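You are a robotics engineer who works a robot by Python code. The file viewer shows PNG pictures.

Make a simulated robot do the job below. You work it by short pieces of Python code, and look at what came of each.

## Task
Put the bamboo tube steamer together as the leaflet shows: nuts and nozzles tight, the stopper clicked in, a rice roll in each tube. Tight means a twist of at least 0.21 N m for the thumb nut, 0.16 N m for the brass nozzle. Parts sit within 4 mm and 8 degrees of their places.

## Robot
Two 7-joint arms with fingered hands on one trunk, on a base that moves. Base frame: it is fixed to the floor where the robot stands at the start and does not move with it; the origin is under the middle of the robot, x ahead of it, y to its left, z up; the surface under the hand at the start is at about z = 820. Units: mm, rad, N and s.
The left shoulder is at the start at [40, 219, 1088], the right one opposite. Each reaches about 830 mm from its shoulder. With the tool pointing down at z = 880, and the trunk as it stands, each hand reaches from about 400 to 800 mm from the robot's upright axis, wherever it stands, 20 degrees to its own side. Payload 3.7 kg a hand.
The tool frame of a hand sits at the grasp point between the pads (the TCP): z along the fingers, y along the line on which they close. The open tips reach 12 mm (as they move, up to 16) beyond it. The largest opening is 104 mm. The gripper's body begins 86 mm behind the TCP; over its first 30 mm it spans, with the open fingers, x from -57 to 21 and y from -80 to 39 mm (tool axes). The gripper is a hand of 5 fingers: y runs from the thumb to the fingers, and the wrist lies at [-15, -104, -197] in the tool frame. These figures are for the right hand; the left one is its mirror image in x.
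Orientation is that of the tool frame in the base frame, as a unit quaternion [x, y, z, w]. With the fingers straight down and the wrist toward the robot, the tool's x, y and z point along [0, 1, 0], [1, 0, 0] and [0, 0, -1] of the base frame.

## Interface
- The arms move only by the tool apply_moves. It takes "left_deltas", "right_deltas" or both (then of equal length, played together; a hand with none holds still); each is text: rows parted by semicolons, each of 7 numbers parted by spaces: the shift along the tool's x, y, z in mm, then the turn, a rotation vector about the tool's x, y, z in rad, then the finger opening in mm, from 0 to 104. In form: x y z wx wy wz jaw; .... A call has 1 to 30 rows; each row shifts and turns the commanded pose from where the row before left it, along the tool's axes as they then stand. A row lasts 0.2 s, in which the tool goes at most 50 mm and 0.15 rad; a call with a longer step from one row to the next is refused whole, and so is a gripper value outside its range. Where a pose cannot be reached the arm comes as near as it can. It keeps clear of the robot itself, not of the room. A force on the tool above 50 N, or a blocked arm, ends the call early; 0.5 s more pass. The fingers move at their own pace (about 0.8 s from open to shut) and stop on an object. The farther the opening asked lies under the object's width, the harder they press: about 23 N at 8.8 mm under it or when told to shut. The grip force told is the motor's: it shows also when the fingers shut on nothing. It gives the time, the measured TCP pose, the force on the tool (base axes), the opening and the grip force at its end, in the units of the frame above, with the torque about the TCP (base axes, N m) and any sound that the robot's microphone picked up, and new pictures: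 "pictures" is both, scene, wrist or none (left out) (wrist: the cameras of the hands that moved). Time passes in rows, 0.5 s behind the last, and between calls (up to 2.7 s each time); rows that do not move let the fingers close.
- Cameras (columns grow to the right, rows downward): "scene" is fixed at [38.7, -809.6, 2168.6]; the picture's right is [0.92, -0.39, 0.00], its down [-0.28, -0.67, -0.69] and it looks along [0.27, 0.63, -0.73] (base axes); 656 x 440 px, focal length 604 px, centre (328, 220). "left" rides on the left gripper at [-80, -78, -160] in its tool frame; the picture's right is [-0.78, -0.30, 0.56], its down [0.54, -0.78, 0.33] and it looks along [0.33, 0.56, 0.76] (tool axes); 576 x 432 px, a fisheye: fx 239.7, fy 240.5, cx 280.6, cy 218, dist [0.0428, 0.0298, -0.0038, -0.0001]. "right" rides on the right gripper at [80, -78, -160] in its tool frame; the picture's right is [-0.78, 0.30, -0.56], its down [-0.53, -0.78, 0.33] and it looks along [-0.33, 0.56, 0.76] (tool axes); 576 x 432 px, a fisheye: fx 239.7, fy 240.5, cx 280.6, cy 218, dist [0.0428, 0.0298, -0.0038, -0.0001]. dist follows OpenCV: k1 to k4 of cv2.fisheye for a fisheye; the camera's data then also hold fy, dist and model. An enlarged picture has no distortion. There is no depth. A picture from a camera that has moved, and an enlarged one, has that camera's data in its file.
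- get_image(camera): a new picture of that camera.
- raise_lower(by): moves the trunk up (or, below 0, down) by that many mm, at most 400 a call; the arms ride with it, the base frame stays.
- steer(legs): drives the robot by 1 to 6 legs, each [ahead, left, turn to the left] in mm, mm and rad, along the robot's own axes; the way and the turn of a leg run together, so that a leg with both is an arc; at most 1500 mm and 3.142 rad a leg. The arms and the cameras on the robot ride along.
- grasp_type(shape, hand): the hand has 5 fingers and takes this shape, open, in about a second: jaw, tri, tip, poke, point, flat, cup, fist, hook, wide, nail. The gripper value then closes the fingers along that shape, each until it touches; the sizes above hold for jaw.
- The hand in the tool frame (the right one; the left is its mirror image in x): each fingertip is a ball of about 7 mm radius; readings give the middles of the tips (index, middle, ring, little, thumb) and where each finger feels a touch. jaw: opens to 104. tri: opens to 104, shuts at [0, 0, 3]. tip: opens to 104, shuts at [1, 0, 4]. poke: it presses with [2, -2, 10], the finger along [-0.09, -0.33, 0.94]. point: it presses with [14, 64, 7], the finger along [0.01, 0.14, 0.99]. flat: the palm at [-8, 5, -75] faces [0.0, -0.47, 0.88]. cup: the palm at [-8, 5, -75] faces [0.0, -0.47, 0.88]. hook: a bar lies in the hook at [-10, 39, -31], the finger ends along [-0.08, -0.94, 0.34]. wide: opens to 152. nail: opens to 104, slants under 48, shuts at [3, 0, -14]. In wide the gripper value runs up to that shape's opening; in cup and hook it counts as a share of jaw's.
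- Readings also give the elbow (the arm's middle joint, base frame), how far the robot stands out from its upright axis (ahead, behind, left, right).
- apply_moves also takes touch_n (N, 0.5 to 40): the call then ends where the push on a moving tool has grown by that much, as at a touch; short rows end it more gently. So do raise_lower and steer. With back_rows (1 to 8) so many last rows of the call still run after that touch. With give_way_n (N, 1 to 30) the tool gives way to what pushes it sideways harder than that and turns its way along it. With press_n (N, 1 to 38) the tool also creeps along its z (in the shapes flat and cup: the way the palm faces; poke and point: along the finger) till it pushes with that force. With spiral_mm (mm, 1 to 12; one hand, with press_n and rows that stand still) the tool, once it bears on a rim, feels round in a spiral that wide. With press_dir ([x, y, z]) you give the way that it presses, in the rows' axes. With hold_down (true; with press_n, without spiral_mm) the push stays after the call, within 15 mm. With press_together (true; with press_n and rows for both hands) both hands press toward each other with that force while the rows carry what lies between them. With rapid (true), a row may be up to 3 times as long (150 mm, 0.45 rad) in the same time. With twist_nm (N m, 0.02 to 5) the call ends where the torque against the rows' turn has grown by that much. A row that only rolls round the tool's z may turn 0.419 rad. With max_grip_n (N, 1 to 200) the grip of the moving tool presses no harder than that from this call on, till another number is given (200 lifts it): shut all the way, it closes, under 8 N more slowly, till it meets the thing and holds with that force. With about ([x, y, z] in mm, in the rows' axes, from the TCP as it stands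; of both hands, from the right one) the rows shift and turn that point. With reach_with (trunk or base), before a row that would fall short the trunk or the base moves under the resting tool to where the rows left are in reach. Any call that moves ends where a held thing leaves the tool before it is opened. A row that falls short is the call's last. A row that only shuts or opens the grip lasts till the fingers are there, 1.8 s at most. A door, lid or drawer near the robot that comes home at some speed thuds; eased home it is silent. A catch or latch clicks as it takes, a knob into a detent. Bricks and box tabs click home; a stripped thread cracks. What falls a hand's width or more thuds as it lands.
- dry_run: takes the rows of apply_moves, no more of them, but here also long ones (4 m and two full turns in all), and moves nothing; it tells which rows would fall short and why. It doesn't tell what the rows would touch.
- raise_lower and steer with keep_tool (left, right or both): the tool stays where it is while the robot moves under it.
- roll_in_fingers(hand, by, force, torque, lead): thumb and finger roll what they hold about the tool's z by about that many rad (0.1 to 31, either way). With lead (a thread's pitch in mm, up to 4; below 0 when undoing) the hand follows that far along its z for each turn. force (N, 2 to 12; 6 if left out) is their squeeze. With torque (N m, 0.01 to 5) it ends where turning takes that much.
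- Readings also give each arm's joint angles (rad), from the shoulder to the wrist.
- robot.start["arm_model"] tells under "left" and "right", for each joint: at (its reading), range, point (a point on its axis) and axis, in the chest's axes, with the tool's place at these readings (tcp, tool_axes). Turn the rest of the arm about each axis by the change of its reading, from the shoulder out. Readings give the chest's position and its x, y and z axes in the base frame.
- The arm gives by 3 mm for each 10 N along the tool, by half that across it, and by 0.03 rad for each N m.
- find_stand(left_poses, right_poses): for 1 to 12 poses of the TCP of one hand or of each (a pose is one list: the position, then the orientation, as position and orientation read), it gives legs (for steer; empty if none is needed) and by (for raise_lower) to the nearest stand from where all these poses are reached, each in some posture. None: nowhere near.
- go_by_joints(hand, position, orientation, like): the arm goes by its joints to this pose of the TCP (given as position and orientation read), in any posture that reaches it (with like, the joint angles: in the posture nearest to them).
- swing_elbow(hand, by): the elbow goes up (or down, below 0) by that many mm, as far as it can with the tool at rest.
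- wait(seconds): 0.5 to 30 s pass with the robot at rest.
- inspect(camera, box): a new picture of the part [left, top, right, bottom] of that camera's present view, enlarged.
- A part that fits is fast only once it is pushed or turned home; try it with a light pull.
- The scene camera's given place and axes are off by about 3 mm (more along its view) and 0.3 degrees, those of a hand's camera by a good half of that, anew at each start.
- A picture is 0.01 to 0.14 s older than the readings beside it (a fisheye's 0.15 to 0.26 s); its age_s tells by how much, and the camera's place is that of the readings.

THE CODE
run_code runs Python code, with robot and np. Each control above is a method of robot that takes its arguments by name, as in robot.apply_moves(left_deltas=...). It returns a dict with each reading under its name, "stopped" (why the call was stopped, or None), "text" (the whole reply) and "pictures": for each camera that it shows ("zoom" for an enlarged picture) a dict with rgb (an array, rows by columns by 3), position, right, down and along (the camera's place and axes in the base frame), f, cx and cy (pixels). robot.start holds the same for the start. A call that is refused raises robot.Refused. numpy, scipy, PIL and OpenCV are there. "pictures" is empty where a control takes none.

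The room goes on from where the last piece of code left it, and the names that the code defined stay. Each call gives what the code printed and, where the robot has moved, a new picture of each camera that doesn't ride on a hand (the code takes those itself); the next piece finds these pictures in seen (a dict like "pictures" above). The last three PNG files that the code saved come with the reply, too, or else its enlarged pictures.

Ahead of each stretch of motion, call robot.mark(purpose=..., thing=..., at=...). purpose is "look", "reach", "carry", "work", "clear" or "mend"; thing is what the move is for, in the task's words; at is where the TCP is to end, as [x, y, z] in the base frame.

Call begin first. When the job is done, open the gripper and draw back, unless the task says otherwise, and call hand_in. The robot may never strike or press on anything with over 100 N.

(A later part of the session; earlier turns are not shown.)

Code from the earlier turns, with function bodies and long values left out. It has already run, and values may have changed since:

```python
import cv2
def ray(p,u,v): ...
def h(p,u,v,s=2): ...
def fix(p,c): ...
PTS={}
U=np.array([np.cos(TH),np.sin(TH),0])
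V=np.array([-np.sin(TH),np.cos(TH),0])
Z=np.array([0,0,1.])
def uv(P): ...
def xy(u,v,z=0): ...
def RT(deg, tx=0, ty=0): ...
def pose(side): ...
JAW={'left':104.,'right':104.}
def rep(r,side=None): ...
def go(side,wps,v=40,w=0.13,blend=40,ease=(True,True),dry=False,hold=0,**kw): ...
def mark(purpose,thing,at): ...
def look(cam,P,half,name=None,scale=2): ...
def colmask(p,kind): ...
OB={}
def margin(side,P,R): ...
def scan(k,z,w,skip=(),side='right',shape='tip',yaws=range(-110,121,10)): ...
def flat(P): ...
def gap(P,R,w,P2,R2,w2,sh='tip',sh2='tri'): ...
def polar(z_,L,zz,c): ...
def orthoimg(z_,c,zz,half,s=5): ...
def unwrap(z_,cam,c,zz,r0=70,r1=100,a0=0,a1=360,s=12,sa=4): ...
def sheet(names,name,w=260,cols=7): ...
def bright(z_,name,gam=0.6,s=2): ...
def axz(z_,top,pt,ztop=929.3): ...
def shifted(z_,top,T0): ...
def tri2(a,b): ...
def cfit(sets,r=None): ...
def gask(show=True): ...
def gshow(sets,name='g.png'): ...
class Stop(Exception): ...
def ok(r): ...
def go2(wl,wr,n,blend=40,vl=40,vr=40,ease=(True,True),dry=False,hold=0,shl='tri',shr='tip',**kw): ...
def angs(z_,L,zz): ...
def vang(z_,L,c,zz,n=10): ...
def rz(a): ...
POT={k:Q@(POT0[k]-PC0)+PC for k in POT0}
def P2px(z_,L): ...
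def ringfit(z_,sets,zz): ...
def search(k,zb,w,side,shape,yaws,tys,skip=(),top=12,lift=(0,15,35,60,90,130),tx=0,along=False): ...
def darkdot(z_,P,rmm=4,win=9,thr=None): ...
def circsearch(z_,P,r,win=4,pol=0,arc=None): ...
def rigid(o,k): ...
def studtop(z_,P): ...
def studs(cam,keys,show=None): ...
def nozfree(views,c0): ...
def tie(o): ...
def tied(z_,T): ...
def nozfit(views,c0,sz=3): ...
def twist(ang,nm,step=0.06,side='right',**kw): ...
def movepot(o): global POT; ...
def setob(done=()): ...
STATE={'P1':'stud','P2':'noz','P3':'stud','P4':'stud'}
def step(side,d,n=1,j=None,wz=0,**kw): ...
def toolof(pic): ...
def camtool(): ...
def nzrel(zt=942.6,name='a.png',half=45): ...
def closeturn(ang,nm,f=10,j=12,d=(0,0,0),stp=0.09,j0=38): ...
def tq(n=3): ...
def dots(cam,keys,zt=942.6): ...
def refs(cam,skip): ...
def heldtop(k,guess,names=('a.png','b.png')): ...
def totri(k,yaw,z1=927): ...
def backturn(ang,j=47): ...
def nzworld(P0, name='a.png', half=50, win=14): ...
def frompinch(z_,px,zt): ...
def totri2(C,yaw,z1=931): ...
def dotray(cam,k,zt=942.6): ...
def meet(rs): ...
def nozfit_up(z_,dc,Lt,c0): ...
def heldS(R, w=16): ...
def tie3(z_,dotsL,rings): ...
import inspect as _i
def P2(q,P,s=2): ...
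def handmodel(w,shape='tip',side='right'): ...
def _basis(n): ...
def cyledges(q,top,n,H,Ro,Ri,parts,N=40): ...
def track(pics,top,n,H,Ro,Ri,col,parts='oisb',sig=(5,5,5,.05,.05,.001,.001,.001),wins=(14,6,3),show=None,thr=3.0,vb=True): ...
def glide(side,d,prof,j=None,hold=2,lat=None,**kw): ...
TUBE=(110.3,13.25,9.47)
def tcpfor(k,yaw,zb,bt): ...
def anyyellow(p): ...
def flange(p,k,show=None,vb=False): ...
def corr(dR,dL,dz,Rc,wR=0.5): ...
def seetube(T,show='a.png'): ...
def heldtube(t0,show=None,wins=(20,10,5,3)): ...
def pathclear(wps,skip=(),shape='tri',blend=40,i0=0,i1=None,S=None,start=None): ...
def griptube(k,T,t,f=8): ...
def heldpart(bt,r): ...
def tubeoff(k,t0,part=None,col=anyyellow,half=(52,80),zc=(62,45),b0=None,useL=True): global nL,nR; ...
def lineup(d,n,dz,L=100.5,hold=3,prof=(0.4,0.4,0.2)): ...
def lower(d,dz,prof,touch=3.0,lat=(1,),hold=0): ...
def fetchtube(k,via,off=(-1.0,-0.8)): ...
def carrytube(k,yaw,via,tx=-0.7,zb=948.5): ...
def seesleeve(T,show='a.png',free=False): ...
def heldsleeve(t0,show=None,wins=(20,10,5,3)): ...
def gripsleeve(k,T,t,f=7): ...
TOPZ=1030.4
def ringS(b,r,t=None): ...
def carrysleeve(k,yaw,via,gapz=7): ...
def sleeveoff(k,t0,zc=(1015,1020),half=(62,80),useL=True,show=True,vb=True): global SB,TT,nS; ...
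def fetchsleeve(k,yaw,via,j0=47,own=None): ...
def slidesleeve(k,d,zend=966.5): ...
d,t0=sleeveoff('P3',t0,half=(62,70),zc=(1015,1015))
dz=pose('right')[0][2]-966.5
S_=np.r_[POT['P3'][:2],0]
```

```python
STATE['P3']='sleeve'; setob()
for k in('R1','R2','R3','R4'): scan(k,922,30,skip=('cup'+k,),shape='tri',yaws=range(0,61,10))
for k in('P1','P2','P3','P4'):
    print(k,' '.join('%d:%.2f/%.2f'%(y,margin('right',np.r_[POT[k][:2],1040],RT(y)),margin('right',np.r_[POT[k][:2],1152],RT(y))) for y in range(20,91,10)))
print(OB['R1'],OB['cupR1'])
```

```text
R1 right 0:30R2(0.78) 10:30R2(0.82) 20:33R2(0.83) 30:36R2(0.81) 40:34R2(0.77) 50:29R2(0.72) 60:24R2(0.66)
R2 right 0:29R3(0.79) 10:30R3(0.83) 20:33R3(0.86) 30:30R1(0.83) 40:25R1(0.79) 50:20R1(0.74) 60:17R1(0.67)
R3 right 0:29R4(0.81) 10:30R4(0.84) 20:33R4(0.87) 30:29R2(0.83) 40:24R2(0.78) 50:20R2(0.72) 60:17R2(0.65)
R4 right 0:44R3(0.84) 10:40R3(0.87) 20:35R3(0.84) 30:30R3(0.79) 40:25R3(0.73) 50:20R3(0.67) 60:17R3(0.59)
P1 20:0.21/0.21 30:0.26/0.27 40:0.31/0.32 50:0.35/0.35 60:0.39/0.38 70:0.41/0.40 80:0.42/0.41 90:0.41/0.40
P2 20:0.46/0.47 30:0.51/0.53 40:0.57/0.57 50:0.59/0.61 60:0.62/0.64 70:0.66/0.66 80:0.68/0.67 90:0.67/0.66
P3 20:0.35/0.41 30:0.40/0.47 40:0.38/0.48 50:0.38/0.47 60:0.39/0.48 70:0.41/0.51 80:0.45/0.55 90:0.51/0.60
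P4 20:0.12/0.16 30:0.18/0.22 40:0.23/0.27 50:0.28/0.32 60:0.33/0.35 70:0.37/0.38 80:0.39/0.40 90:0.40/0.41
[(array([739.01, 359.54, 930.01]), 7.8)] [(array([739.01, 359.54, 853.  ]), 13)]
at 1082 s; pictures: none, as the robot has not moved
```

```python
T=np.r_[PTS['R1'][:2],0]; p,R=pose('right'); up=np.r_[p[:2],1070]
mark('clear','red sleeve',up); ok(step('right',(0,0,0),1,j=47))
wps=[(up,R,47),(xy(620,250,1066),RT(37),40),(T+Z*990-U*35+V*12,RT(30),30),(T+Z*966,RT(30),30),(T+Z*947,RT(30),30)]
c=pathclear(wps,(),'tri',24,i0=9); c2=pathclear(wps,('P3',),'tri',24); assert min(c,c2)>3
mark('reach','rice roll',T+Z*923)
r=ok(go('right',wps,v=[20,38,38,24,9],w=0.14,blend=24,hold=3))
r_=look('right',T+Z*905,42,'a.png'); l_=look('left',np.r_[POT['NK'][:2],975],100,'b.png')
```

```text
t 1082.9 stopped: None
  > right joints allow a turn about the tool's z of: [1.745, -3.491]
  right uvz [505.91 362.05 967.9 ] yaw 43.0 zax [ 0.01 -0.01 -1.  ] F [ 0.39 -0.11 -0.2 ] T [ 0.03  0.02 -0.01] w 46.8 g 0.2
    q [1.564, 0.079, -1.756, 2.135, 0.81, -1.363, 1.541] elbow [ 585.   31. 1216.]
     right_mean force [0.01, 0.02, 0.01]
  path clear 9.3 P3 at [ 506.  362. 1041.]
  path clear 13.1 R1 at [808. 150. 947.]
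t 1087.7 stopped: None
  > right joints allow a turn about the tool's z of: [2.269, -1.396]
  right uvz [809.93 150.83 945.1 ] yaw 30.2 zax [ 0.  0. -1.] F [ 0.8  -0.12  0.4 ] T [ 0.01  0.01 -0.02] w 32.0 g 0.0
    q [1.456, 0.653, -1.641, 1.525, 1.124, -0.866, 0.618] elbow [ 548. -149. 1189.]
     right_mean force [0.27, 0.23, -0.14]
at 1088 s; pictures: scene, a.png, b.png
```

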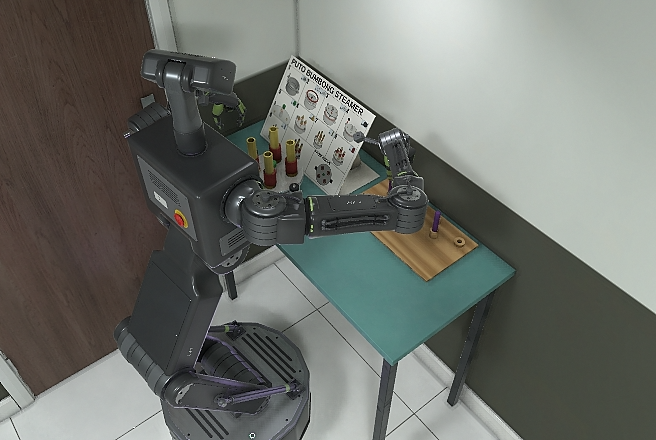

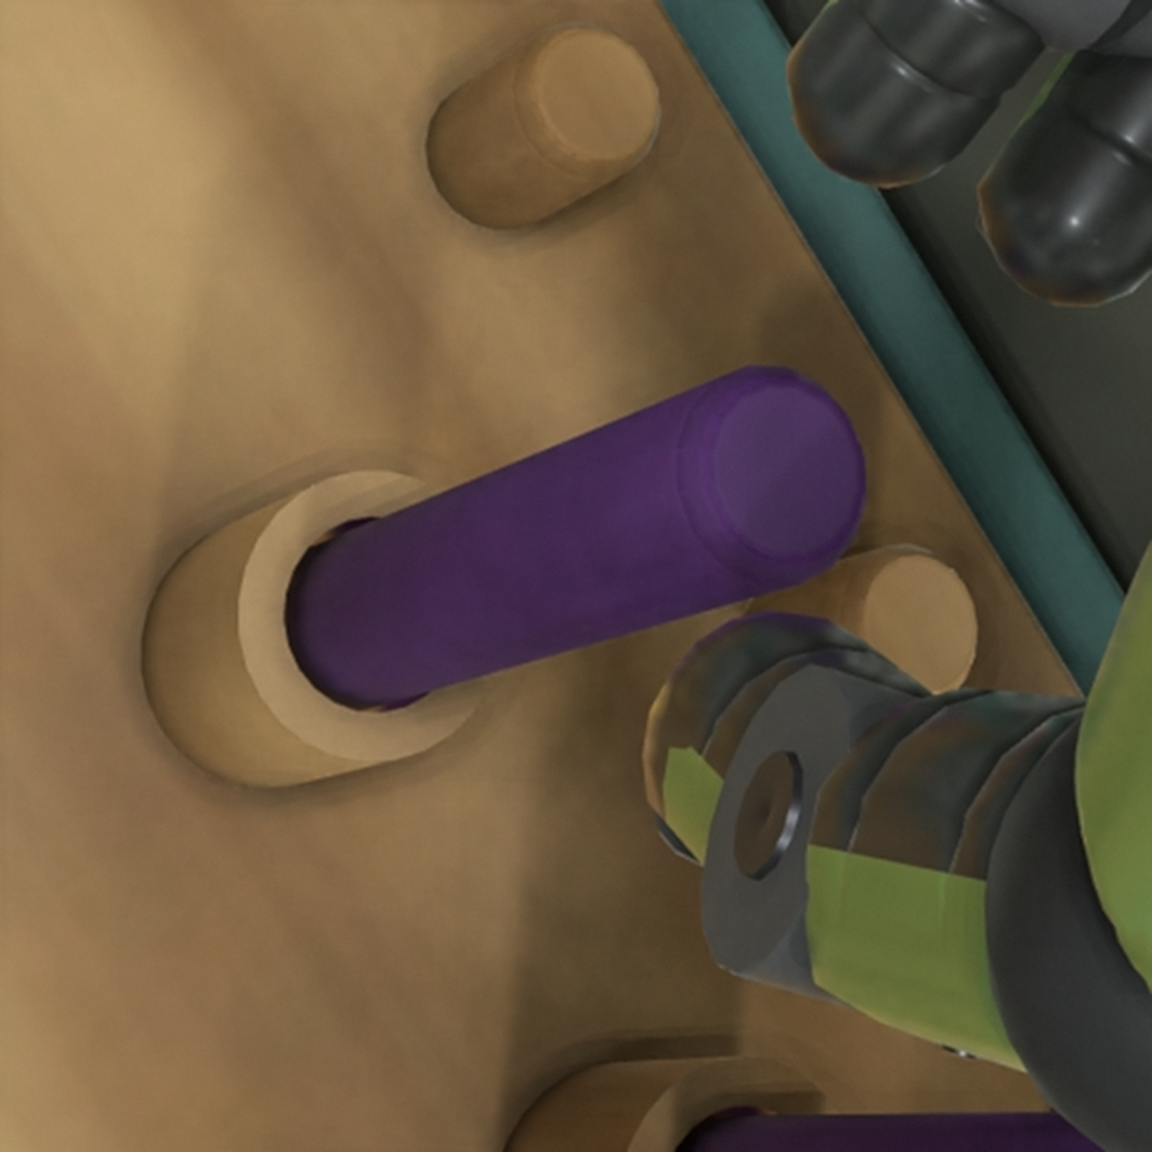

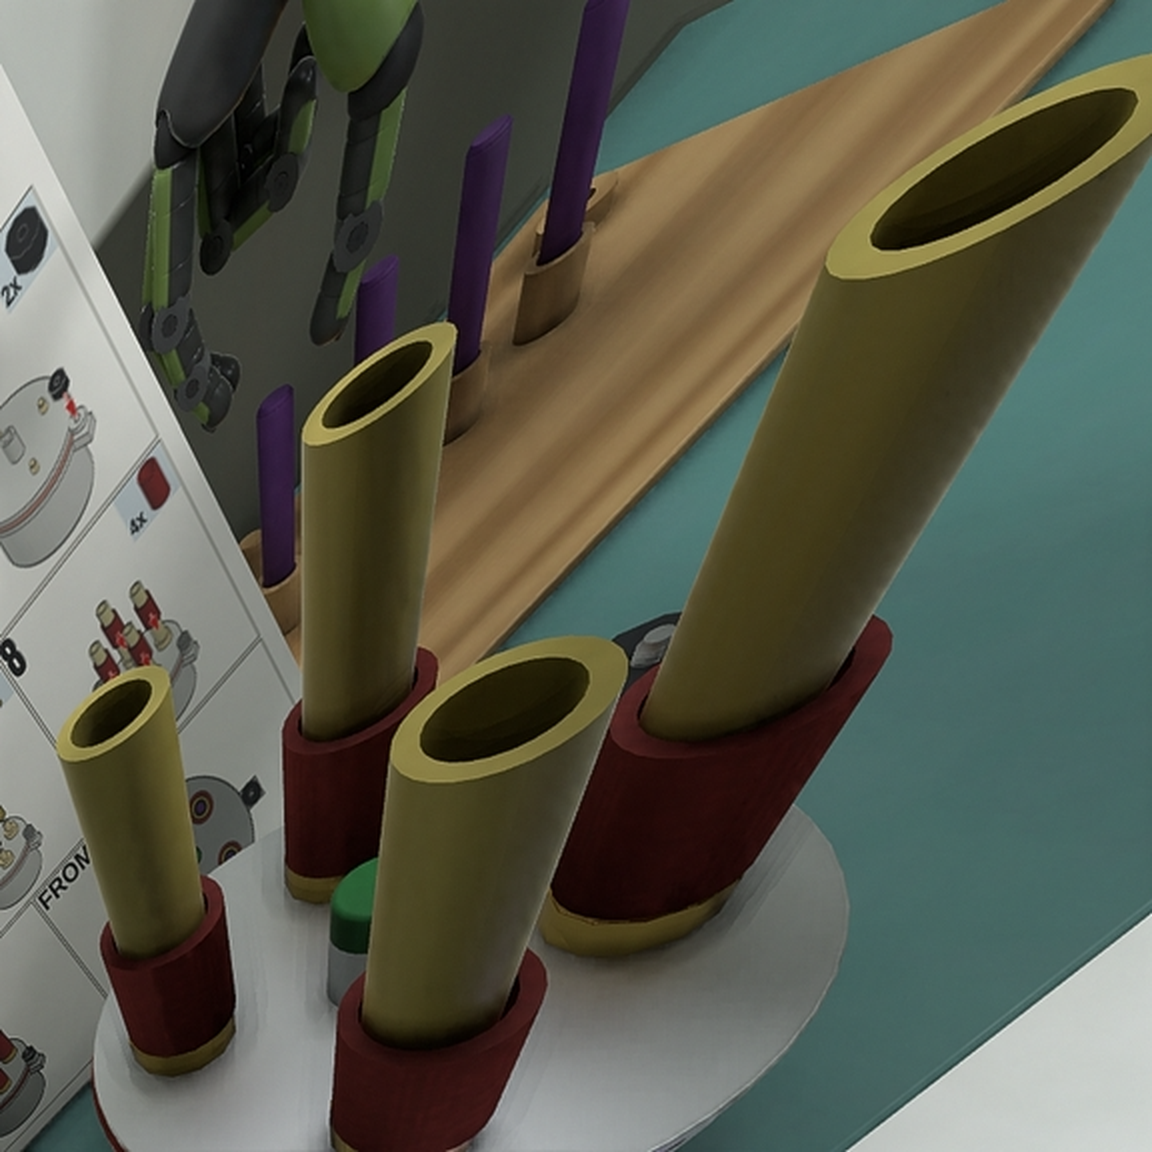

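```python
_ce0=cyledges
def cyledges(q,top,n,H,Ro,Ri,parts,N=40):
    E=_ce0(q,top,n,H,Ro,Ri,parts,N)
    return E
_src=_i.getsource(track).replace("if e[3]=='f' and wi>3: continue","if e[3]=='f' and (wi>3 or 'n' in PR[i]): continue")
exec(_src)
pc,Rc=camtool(); r_=look('right',T+Z*905,42)
wood=lambda p: ~colmask(p,'purple')
ct,_,chr_=track([r_],np.r_[T[:2],853],Z,25,13,8.6,wood,sig=(4,4,3,.0001,.0001,2,1,1),wins=(10,5,3),show='b.png')
for Ro in(7.5,7.8):
    tp,nn,hr=track([r_],np.r_[T[:2],928],Z,70,Ro,None,'purple',parts='osn',sig=(5,5,5,.02,.02,.001,.001,.001),wins=(20,10,5,3),show='a.png'); print('tool',Rc.T@(tp-pc))
l2=look('left',T+Z*900,50)
tp,nn,hr=track([r_,l2],tp,Z,70,7.6,None,'purple',parts='osn',sig=(5,5,5,.02,.02,.001,1,.001),wins=(20,10,5,3),show='a.png'); print('tool',Rc.T@(tp-pc),uv(pc))
```

```text
track top [807.69 151.24 852.7 ] bot [807.69 151.24 831.51] n [-0. -0.  1.] H,Ro,Ri [21.2  12.59  9.13] inl 71/91 rms 0.13
  track top [805.2  151.67 936.15] bot [804.96 151.87 866.15] n [ 0. -0.  1.] H,Ro,Ri [70.   7.5  0. ] inl 63/65 rms 0.03
tool [ 3.76 -5.07  9.81]
  track top [809.23 150.58 929.39] bot [809.15 150.74 859.39] n [ 0. -0.  1.] H,Ro,Ri [70.   7.8  0. ] inl 65/67 rms 0.03
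tool [ 0.77 -2.13 16.56]
  track top [810.5  150.24 927.19] bot [810.32 150.42 857.19] n [ 0. -0.  1.] H,Ro,Ri [70.    7.94  0.  ] inl 99/102 rms 0.07
tool [-0.17 -1.21 18.76] [811.5  150.98 945.95]
at 1088 s; pictures: b.png, a.png
```

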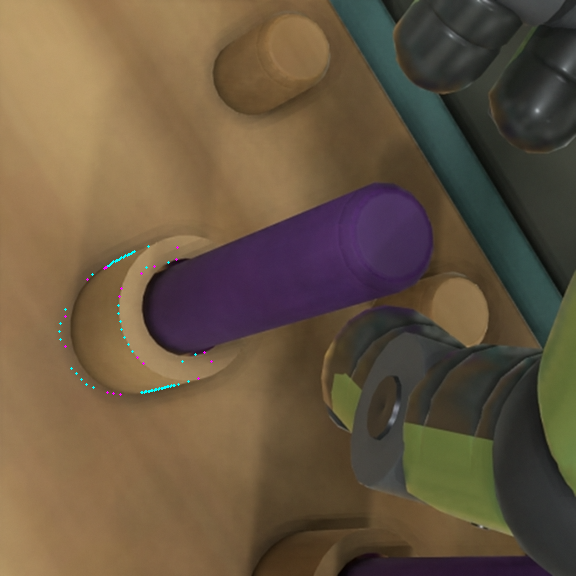

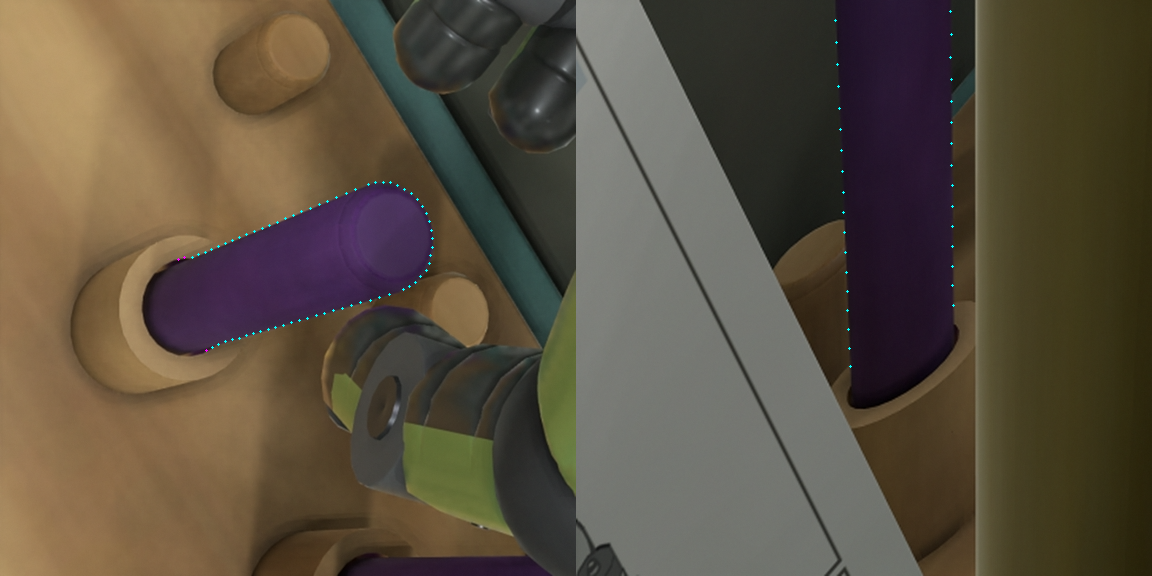

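```python
RO=7.93
def seeroll(T,show='a.png'):
    pc,Rc=camtool(); r_=look('right',T+Z*903,42)
    tp,nn,hr=track([r_],np.r_[T[:2],927.3],Z,70,RO,None,'purple',parts='osn',sig=(5,5,1.2,.02,.02,.001,.001,.001),wins=(22,12,6,3),show=show); t=Rc.T@(tp-pc)
    print('tool',t,'camTCP',uv(pc)); return t
def heldroll(t0,H=70,parts='osn',show=None):
    pc,Rc=camtool(); r_=look('right',pc+Rc@np.array([0,0,28]),45)
    tp,nn,hr=track([r_],pc+Rc@np.array(t0),-Rc[:,2],H,RO,None,'purple',parts=parts,sig=(5,5,1.5,.05,.05,.001,.001,.001),wins=(22,12,6,3),show=show)
    t0=Rc.T@(tp-pc); bt=Rc.T@(tp-nn*98-pc); print('tool top',t0,'bottom',bt); return t0,bt
def griproll(k,T,t,f=4):
    ok(glide('right',(t[0],t[1]-1.2,t[2]+3.8),[5,8,7,3],lat=[2,1],hold=2))
    t=seeroll(T,None)
    assert abs(t[0])<2.5 and abs(t[1]-1.2)<3 and -7<t[2]<-2,t
    r=robot.apply_moves(right_deltas='0 0 0 0 0 0 0;0 0 0 0 0 0 0',max_grip_n=f); JAW['right']=0; rep(r,'right'); print(r['right_fingertips'],r.get('sound'))
    OB.pop(k,None); return heldroll([0,1.2,t[2]],show='a.png')
t0,bt=griproll('R1',T,Rc.T@(tp-pc))
```

```text
t 1089.0 stopped: None
  > right joints allow a turn about the tool's z of: [2.269, -1.396]
  right uvz [809.04 149.11 923.3 ] yaw 30.2 zax [ 0.  0. -1.] F [ 0.13 -0.66  0.5 ] T [0.   0.05 0.02] w 32.0 g 0.0
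    q [1.443, 0.648, -1.686, 1.517, 1.1, -0.815, 0.646] elbow [ 549. -144. 1184.]
     right_mean force [-0.12, 0.3, 0.22]
  track top [810.73 150.3  926.11] bot [810.53 150.45 856.11] n [ 0. -0.  1.] H,Ro,Ri [70.    7.93  0.  ] inl 67/69 rms 0.05
tool [-0.43  1.1  -2.8 ] camTCP [809.55 150.12 923.31]
t 1090.9 stopped: None
  > right joints allow a turn about the tool's z of: [2.269, -1.396]
  right uvz [809.02 149.01 923.2 ] yaw 30.2 zax [ 0.  0. -1.] F [ 0.41 -0.01 -0.5 ] T [ 0.02 -0.04  0.02] w 9.4 g 4.0
    q [1.443, 0.648, -1.686, 1.517, 1.1, -0.815, 0.646] elbow [ 549. -144. 1184.]
     right_mean force [0.22, 0.08, 0.06]
     right_touch [[4.6, 5.4, 4.7], [-5.1, 5.0, 3.7], None, None, [0.3, -8.4, 2.4]]
[[8.4, 9.1, 4.1], [-9.8, 9.6, 4.2], [-25.0, -6.8, -59.4], [-36.3, -8.0, -66.1], [-0.2, -14.4, 2.1]] None
  track top [812.1  148.7  920.98] bot [813.66 149.27 851.  ] n [-0.02 -0.01  1.  ] H,Ro,Ri [70.    7.93  0.  ] inl 52/57 rms 0.12
tool top [-2.46  1.6   2.2 ] bottom [ -3.04   4.11 100.17]
at 1091 s; pictures: scene, a.png
```

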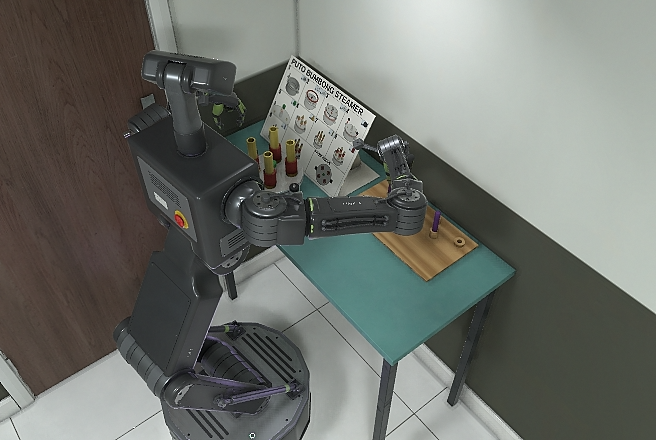

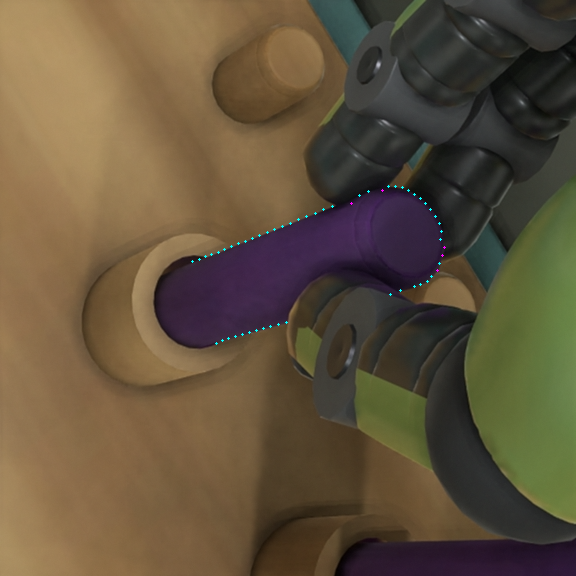

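```python
def carryroll(k,yaw,via,b,gapz=8):
    p,R=pose('right'); Rk=RT(yaw); b=np.array(b,float)
    E=np.r_[POT[k][:2],TOPZ+gapz]-Rk@b; mark('carry','rice roll',np.r_[E[:2],1040])
    wps=[(p+Z*42,R),(p+Z*110-U*22+V*8,R)]+via+[(E+Z*16,Rk),(E,Rk)]
    skip=[c for c in OB if c.startswith('cup')]
    c1=pathclear(wps,(),'tri',30,S=handmodel(10,'tri')); c2=pathclear(wps,(),'tri',30,i0=5,i1=-4,S=ringS(b,8)); print('  gap',gap(E,Rk,10,*pose('left'),40,'tri'))
    assert min(c1,c2)>4
    return ok(go('right',wps,v=[12,28]+[34]*len(via)+[30,7],w=0.14,blend=30,hold=3))
carryroll('P1',44,[(xy(660,275,1140),RT(36)),(xy(615,365,1156),RT(41))],(0.2,-0.5,95.4))
```

```text
path clear 39.3 R2 at [809. 149. 927.]
  path clear 16.0 cupR1 at [807. 150. 965.]
  gap 142.42041939246377
t 1096.0 stopped: None
  > right joints allow a turn about the tool's z of: [0.873, -1.92]
  right uvz [ 590.42  448.2  1133.3 ] yaw 44.0 zax [-0. -0. -1.] F [ 0.04 -0.22 -0.6 ] T [ 0.01  0.02 -0.03] w 8.6 g 4.3
    q [1.929, -0.063, -1.55, 1.585, 1.365, -1.227, 1.093] elbow [ 558.   71. 1328.]
     right_mean force [-0.18, -0.15, -0.55]
     right_touch [[5.1, 4.0, 3.8], [-5.3, 3.9, 4.2], None, None, [-0.3, -7.9, 1.1]]
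at 1096 s; pictures: scene
```

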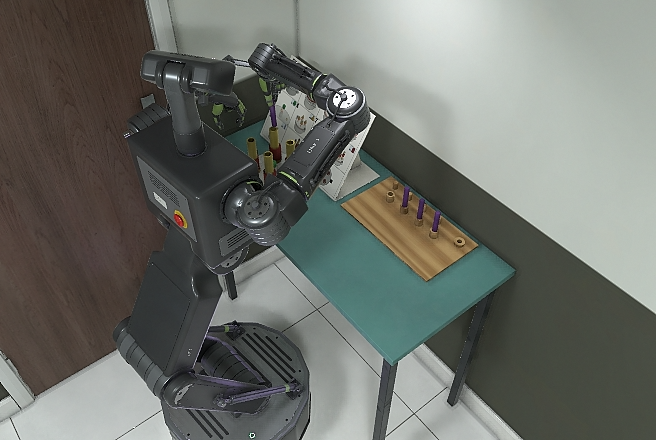

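```python
S_=np.r_[POT['P1'][:2],0]; pc,Rc=camtool()
r_=look('right',S_+Z*1075,50,'a.png'); l_=look('left',S_+Z*1055,60,'b.png')
```

```text
at 1096 s; pictures: a.png, b.png
```

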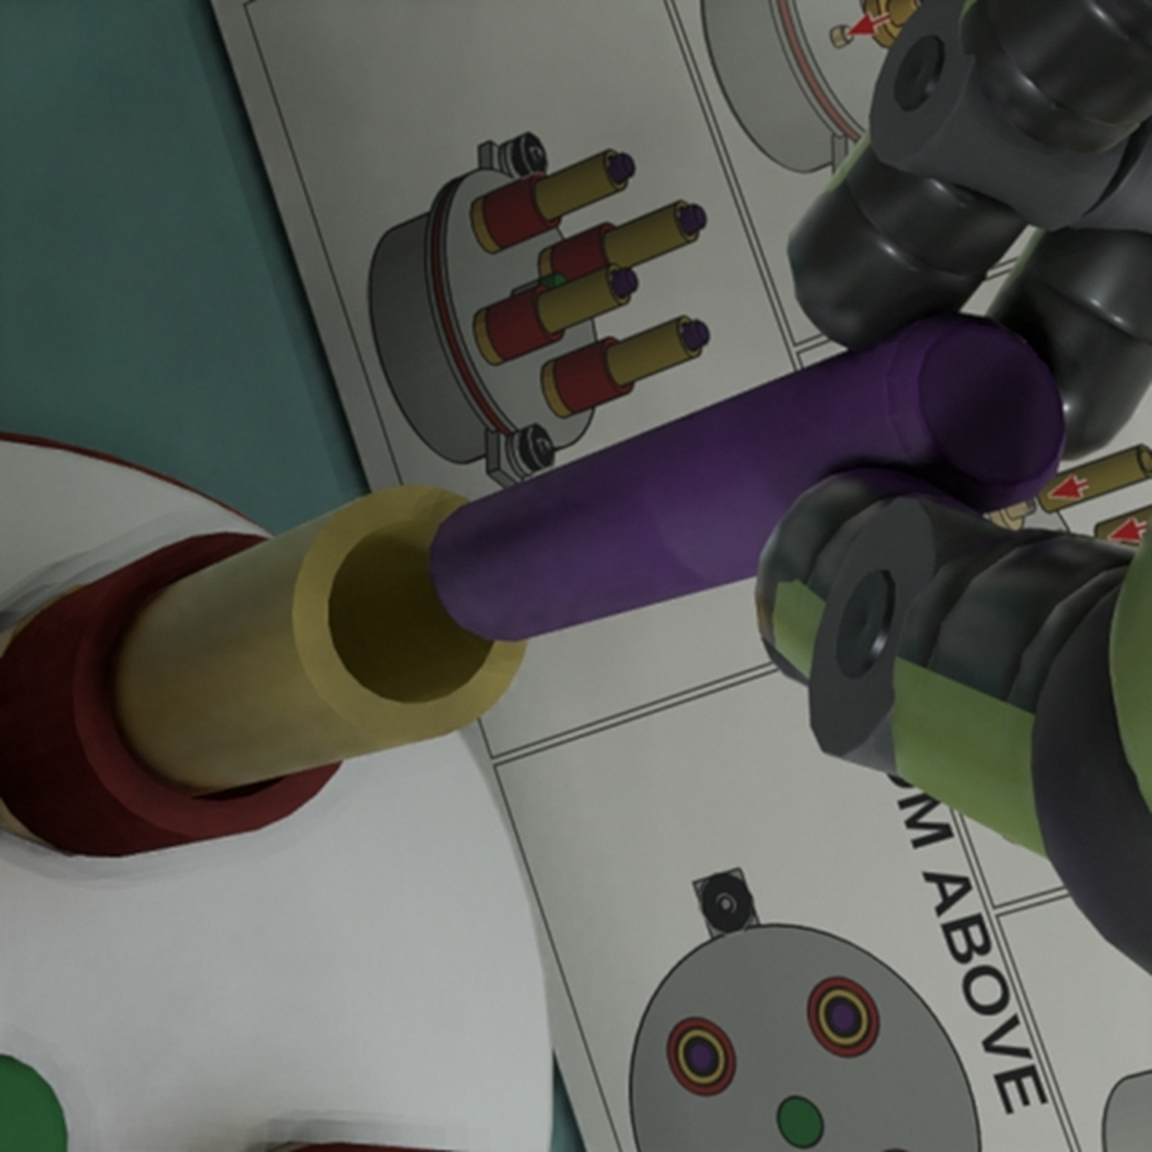

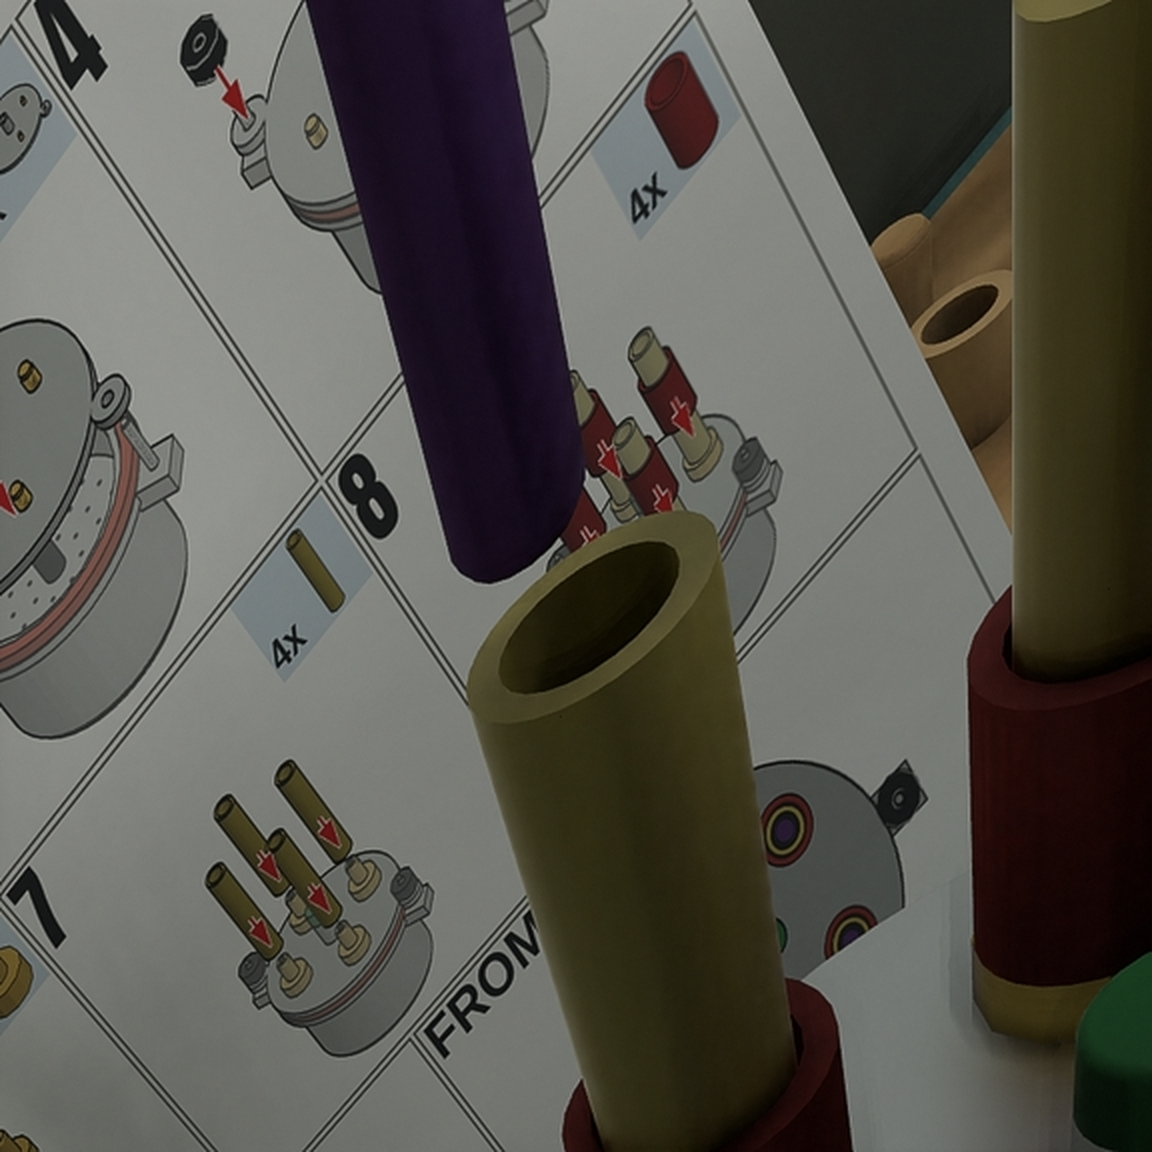

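```python
HR=97.0
def rolloff(k,t0,Hs=.001,half=(50,60),zc=(1075,1055),useL=True,n0=None,show='a.png'):
    global nS,HH
    S_=np.r_[POT[k][:2],TOPZ]; pc,Rc=camtool()
    pics=[look('right',np.r_[S_[:2],zc[0]],half[0])]+([look('left',np.r_[S_[:2],zc[1]],half[1])] if useL else [])
    P2_=[]
    for p_ in pics:
        tt,nt,_=track([p_],S_,Z,55,TUBE[1],TUBE[2],anyyellow,parts='oisn',sig=(4,4,.001,.004,.004,.001,.001,.001),wins=(18,9,5,3),vb=True)
        q=dict(p_); q['position']=np.array(p_['position'],float)+(S_-tt); P2_.append(q)
        if p_['cam']=='right': pc=pc+(S_-tt)
    top=pc+Rc@np.array(t0); n=-Rc[:,2] if n0 is None else n0
    tp,n,hr=track(P2_,top,n,HR,RO,None,'purple',parts=['osbn','sb'][:len(P2_)],sig=(3,3,1.0,.06,.06,Hs,.001,.001),wins=(40,22,12,6,3),show=show)
    b=tp-n*hr[0]; nS=n; HH=hr[0]; d=b-S_; t1=Rc.T@(tp-pc)
    print('  => offset',uv(d),'lean',(uv(n)*57.3).round(1)[:2],'tool top',t1); return d,t1
d,t0=rolloff('P1',[0.2,-1,-3],Hs=4)
```

```text
track top [ 586.33  447.32 1030.4 ] bot [586.28 447.39 975.4 ] n [ 0. -0.  1.] H,Ro,Ri [55.   13.25  9.47] inl 83/86 rms 0.07
  track top [ 587.01  448.53 1030.4 ] bot [586.87 448.58 975.4 ] n [ 0. -0.  1.] H,Ro,Ri [55.   13.25  9.47] inl 99/108 rms 0.13
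  track top [ 590.45  447.38 1135.49] bot [ 594.92  449.23 1040.23] n [-0.05 -0.02  1.  ] H,Ro,Ri [95.38  7.93  0.  ] inl 73/99 rms 0.15
  => offset [6.72 1.33 9.83] lean [-2.7 -1.1] tool top [-0.47 -1.54 -1.89]
at 1096 s; pictures: a.png
```

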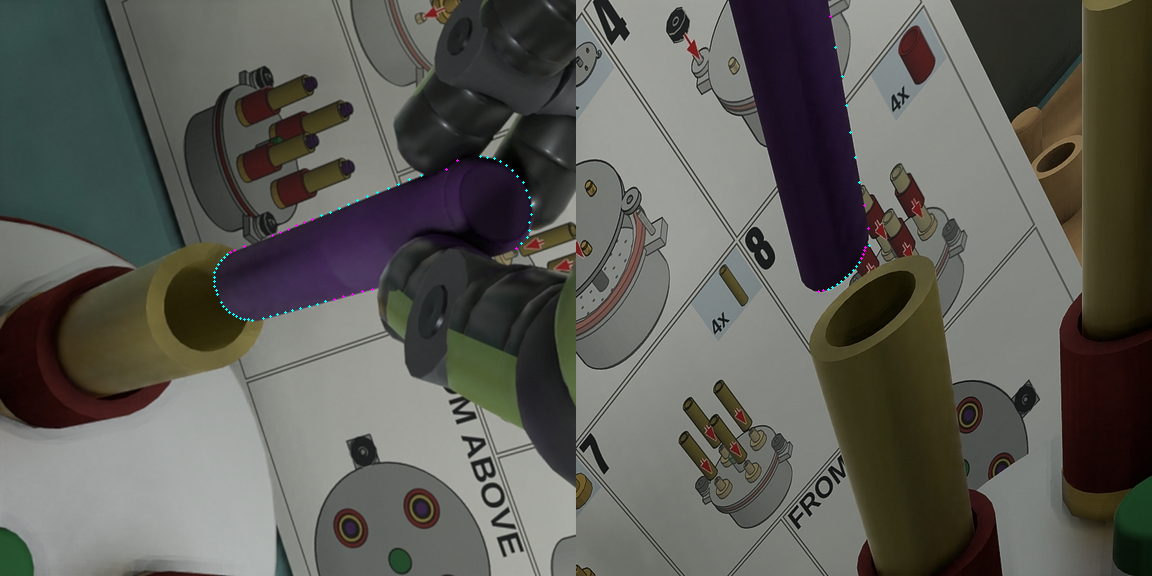

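```python
def purp(p):
    a=cv2.GaussianBlur(p['rgb'],(0,0),1.2).astype(float); r,g,b=a[...,0],a[...,1],a[...,2]; s=r+g+b
    return (((np.minimum(r,b)-g)/(s+12)>0.035)&(b>=0.9*r))|((s<45)&(b>=g))
print(l_['rgb'][200,205:235:3], l_['rgb'].shape)
exec(_i.getsource(rolloff).replace("'purple'","purp").replace("Hs,.001,.001","Hs,Rs,.001").replace("Hs=.001,","Hs=.001,Rs=.001,"))
d,t1=rolloff('P1',[0.2,-1,-3],Hs=4,Rs=0.3,n0=nS)
```

```text
[[25 20 27]
 [28 17 34]
 [25 14 31]
 [26 16 31]
 [23 13 29]
 [21 11 27]
 [22 11 27]
 [21 12 27]
 [21 12 29]
 [22 13 29]] (576, 576, 3)
  track top [ 586.33  447.32 1030.4 ] bot [586.28 447.39 975.4 ] n [ 0. -0.  1.] H,Ro,Ri [55.   13.25  9.47] inl 84/88 rms 0.07
  track top [ 587.    448.53 1030.4 ] bot [586.87 448.56 975.4 ] n [ 0. -0.  1.] H,Ro,Ri [55.   13.25  9.47] inl 99/108 rms 0.13
  track top [ 586.04  447.78 1141.79] bot [ 594.17  449.08 1040.46] n [-0.08 -0.01  1.  ] H,Ro,Ri [101.66   7.43   0.  ] inl 95/114 rms 0.17
  => offset [ 5.97  1.18 10.06] lean [-4.6 -0.7] tool top [ 2.89 -4.45 -8.17]
at 1096 s; pictures: a.png
```

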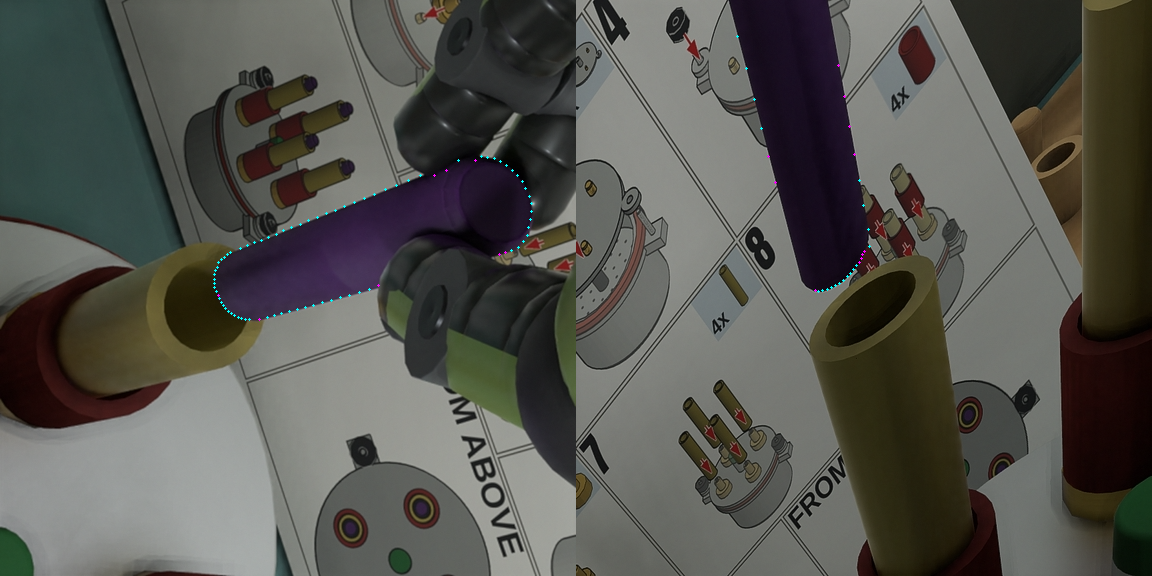

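```python
S_=np.r_[POT['P1'][:2],TOPZ]
qr,ql=fix(r_,'right'),fix(l_,'left')
Tt,e=meet([ray(qr,*h(r_,410,612)[1:]),ray(ql,*h(l_,592,616)[1:])]); print(uv(Tt),e)
Bb,e=meet([ray(qr,*h(r_,497,570)[1:]),ray(ql,*h(l_,517,532)[1:])]); print(uv(Bb),e,uv(Bb-Tt))
pc,Rc=camtool(); tp0=pc+Rc@np.array([0.2,-1,-3]); n0=tp0-Bb; print(np.linalg.norm(n0)); n0/=np.linalg.norm(n0); print(uv(n0)*57.3)
tl,nl,hr=track([l_],Bb+n0*45,n0,45,RO,None,purp,parts='sb',sig=(3,3,2,.06,.06,.001,.001,.001),wins=(22,12,6,3),show='b.png')
tr,nr,hr=track([r_],tp0,n0,96,RO,None,purp,parts='osbn',sig=(3,3,2,.06,.06,3,.001,.001),wins=(22,12,6,3),show='a.png')
```

```text
[ 586.31  447.61 1029.99] 0.5185976165104986
[ 592.94  448.66 1039.33] 0.6852531792087178 [6.63 1.05 9.34]
97.3803361849606
[-2.61 -0.59 57.24]
  track top [ 609.47  435.27 1073.67] bot [ 612.68  434.53 1028.79] n [-0.07  0.02  1.  ] H,Ro,Ri [45.    7.93  0.  ] inl 59/71 rms 0.09
  track top [ 593.39  447.22 1129.11] bot [ 597.88  448.23 1029.04] n [-0.04 -0.01  1.  ] H,Ro,Ri [100.18   7.93   0.  ] inl 69/84 rms 0.14
at 1096 s; pictures: b.png, a.png
```

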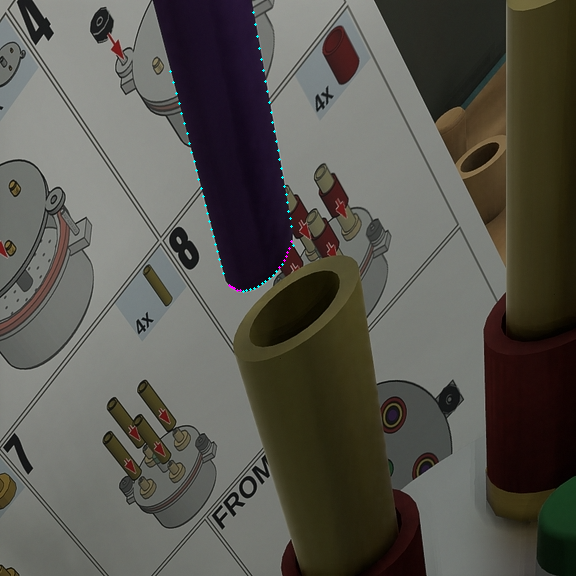

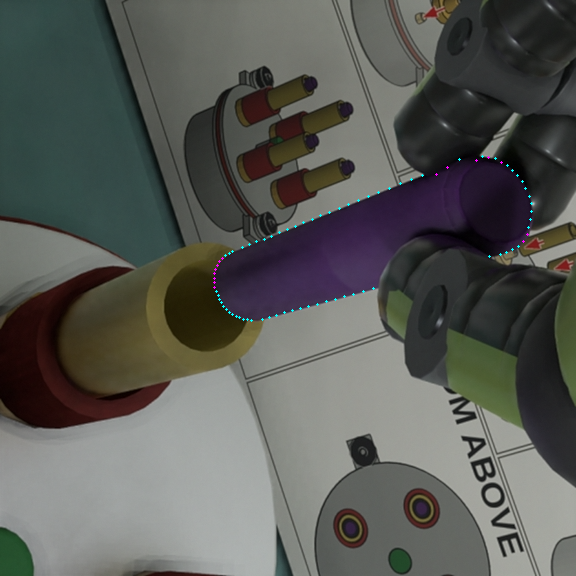

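```python
def rolloff(k,t0,half=(50,60),zc=(1075,1055),useL=True,b0=None):
    global nS,HH,r_,l_
    S_=np.r_[POT[k][:2],TOPZ]; pc,Rc=camtool()
    r_=look('right',np.r_[S_[:2],zc[0]],half[0]); l_=look('left',np.r_[S_[:2],zc[1]],half[1]); P2_=[]
    for p_ in (r_,l_)[:1+useL]:
        tt,nt,_=track([p_],S_,Z,55,TUBE[1],TUBE[2],anyyellow,parts='oisn',sig=(4,4,.001,.004,.004,.001,.001,.001),wins=(18,9,5,3),vb=False)
        q=dict(p_); q['position']=np.array(p_['position'],float)+(S_-tt); P2_.append(q)
        if p_['cam']=='right': pc=pc+(S_-tt)
    top=pc+Rc@np.array(t0); n=-Rc[:,2]
    tp,n,hr=track([P2_[0]],top,n,HR,7.6,None,purp,parts='osbn',sig=(3,3,.3,.06,.06,.3,.4,.001),wins=(50,30,16,8,3),show='a.png')
    b=tp-n*hr[0]; print('  right only',uv(b-S_),(uv(n)*57.3).round(1)[:2])
    if useL:
        tl,nl,h2=track([P2_[1]],b+n*40,n,40,7.3,None,purp,parts='sb',sig=(3,3,1,.03,.03,.001,.5,.001),wins=(22,12,6,3),show='b.png'); bl=tl-nl*40
        cr,cl=[np.array(fix(q,q['cam'])['position']) for q in P2_]
        b,e=meet([(cr,(b-cr)/np.linalg.norm(b-cr)),(cl,(bl-cl)/np.linalg.norm(bl-cl))]); n=tp-b; HH=np.linalg.norm(n); n/=HH; print('  meet err %.2f len %.1f'%(e,HH))
    nS=n; d=b-S_; t1=Rc.T@(tp-pc)
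    print('  => offset',uv(d),'lean',(uv(n)*57.3).round(1)[:2],'tool top',t1); return d,t1
HR=97.0
d,t0=rolloff('P1',[0.2,-1,-3])
assert np.linalg.norm(uv(d)[:2]-np.array([6.6,1.1]))<1.2
lineup(d*0.95,0.75*nS+0.25*Z,5.5,L=94,prof=(0.25,0.35,0.28,0.12))
d,t0=rolloff('P1',t0)
```

```text
track top [ 589.95  447.89 1136.6 ] bot [ 594.91  448.89 1039.73] n [-0.05 -0.01  1.  ] H,Ro,Ri [97.    7.59  0.  ] inl 72/83 rms 0.14
  right only [6.71 0.99 9.33] [-2.9 -0.6]
  track top [ 592.47  448.19 1079.62] bot [ 594.72  447.98 1039.68] n [-0.06  0.01  1.  ] H,Ro,Ri [40.    7.08  0.  ] inl 57/70 rms 0.09
  meet err 0.38 len 96.6
  => offset [6.23 0.74 9.71] lean [-2.7 -0.4] tool top [ 0.25 -1.55 -2.99]
t 1097.5 stopped: None
  > right joints allow a turn about the tool's z of: [0.873, -1.92]
  right uvz [ 587.92  448.89 1127.7 ] yaw 43.9 zax [-0.04 -0.01 -1.  ] F [ 0.32  0.02 -0.6 ] T [ 0.    0.   -0.01] w 8.6 g 3.4
    q [1.911, -0.065, -1.546, 1.573, 1.389, -1.23, 1.08] elbow [ 560.   72. 1320.]
     right_mean force [0.17, 0.28, -0.43]
     right_touch [[4.4, 3.7, 3.6], [-5.4, 3.6, 3.7], None, None, [0.0, -8.4, 1.8]]
  track top [ 586.92  447.12 1131.92] bot [ 588.34  447.56 1034.93] n [-0.01 -0.01  1.  ] H,Ro,Ri [97.   7.6  0. ] inl 71/82 rms 0.13
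  right only [ 0.14 -0.34  4.53] [-0.8 -0.3]
  track top [ 586.46  447.99 1074.59] bot [ 588.21  446.74 1034.65] n [-0.04  0.03  1.  ] H,Ro,Ri [40.    7.04  0.  ] inl 58/69 rms 0.09
  meet err 0.35 len 96.9
  => offset [-0.19 -0.58  4.62] lean [-0.6 -0.1] tool top [ 0.3  -1.57 -2.99]
at 1098 s; pictures: scene, a.png, b.png
```

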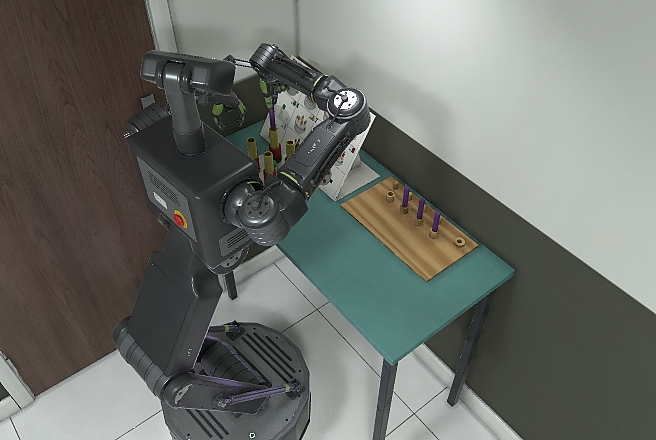

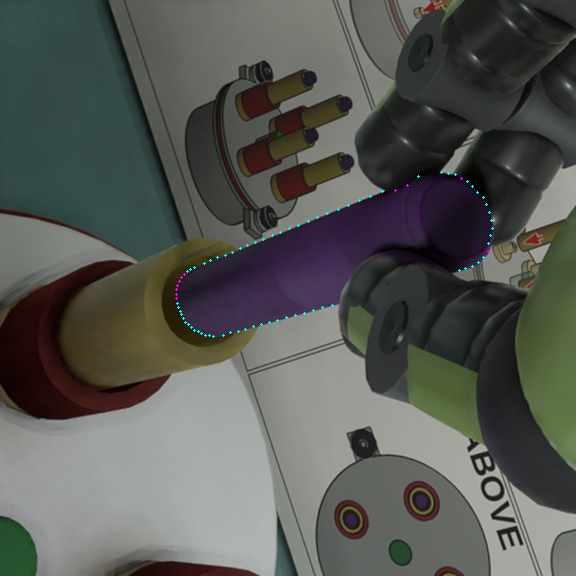

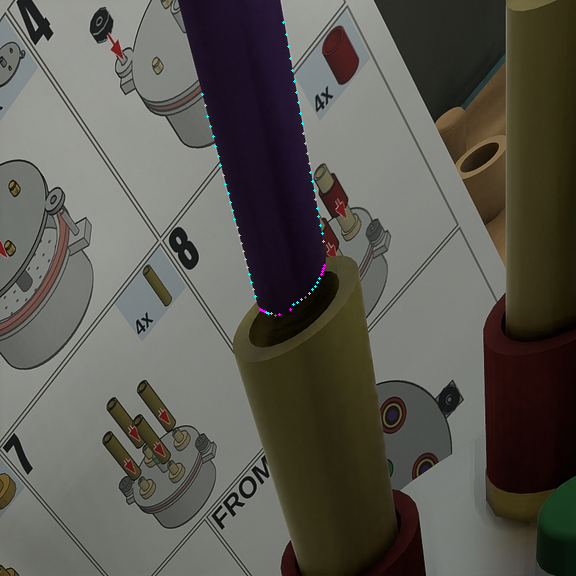

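```python
def dropin(k,d,zend=1042.7):
    dz=pose('right')[0][2]-zend
    r=lower(d*0.8,dz,[1,2,3]+[5]*14+[4,2.5,1.5],touch=2.6,hold=1)
    S_=np.r_[POT[k][:2],0]; r_=look('right',S_+Z*1035,35,'a.png'); l_=look('left',S_+Z*1035,45,'b.png'); return r
r=dropin('P1',d)
```

```text
t 1099.0 stopped: stopped in row 5 (right hand): the force on the tool changed by as much as was asked; the commanded pose now lies on the row's line, as far along as the tool got
  > right joints allow a turn about the tool's z of: [0.873, -1.745]
  > stopped in row 5 (right hand): the force on the tool changed by as much as was asked; the commanded pose now lies on the row's line, as far along as the tool got
  right uvz [ 587.77  449.87 1123.9 ] yaw 43.9 zax [-0.04 -0.01 -1.  ] F [-0.06  0.54 -0.7 ] T [-0.03 -0.03  0.01] w 7.1 g 4.1
    q [1.902, -0.068, -1.552, 1.571, 1.379, -1.227, 1.084] elbow [ 560.   75. 1322.]
     right_touch [[5.1, 4.7, 3.8], [-4.6, 4.8, 4.3], None, None, [-0.9, -7.4, 2.8]]
at 1099 s; pictures: scene, a.png, b.png
```

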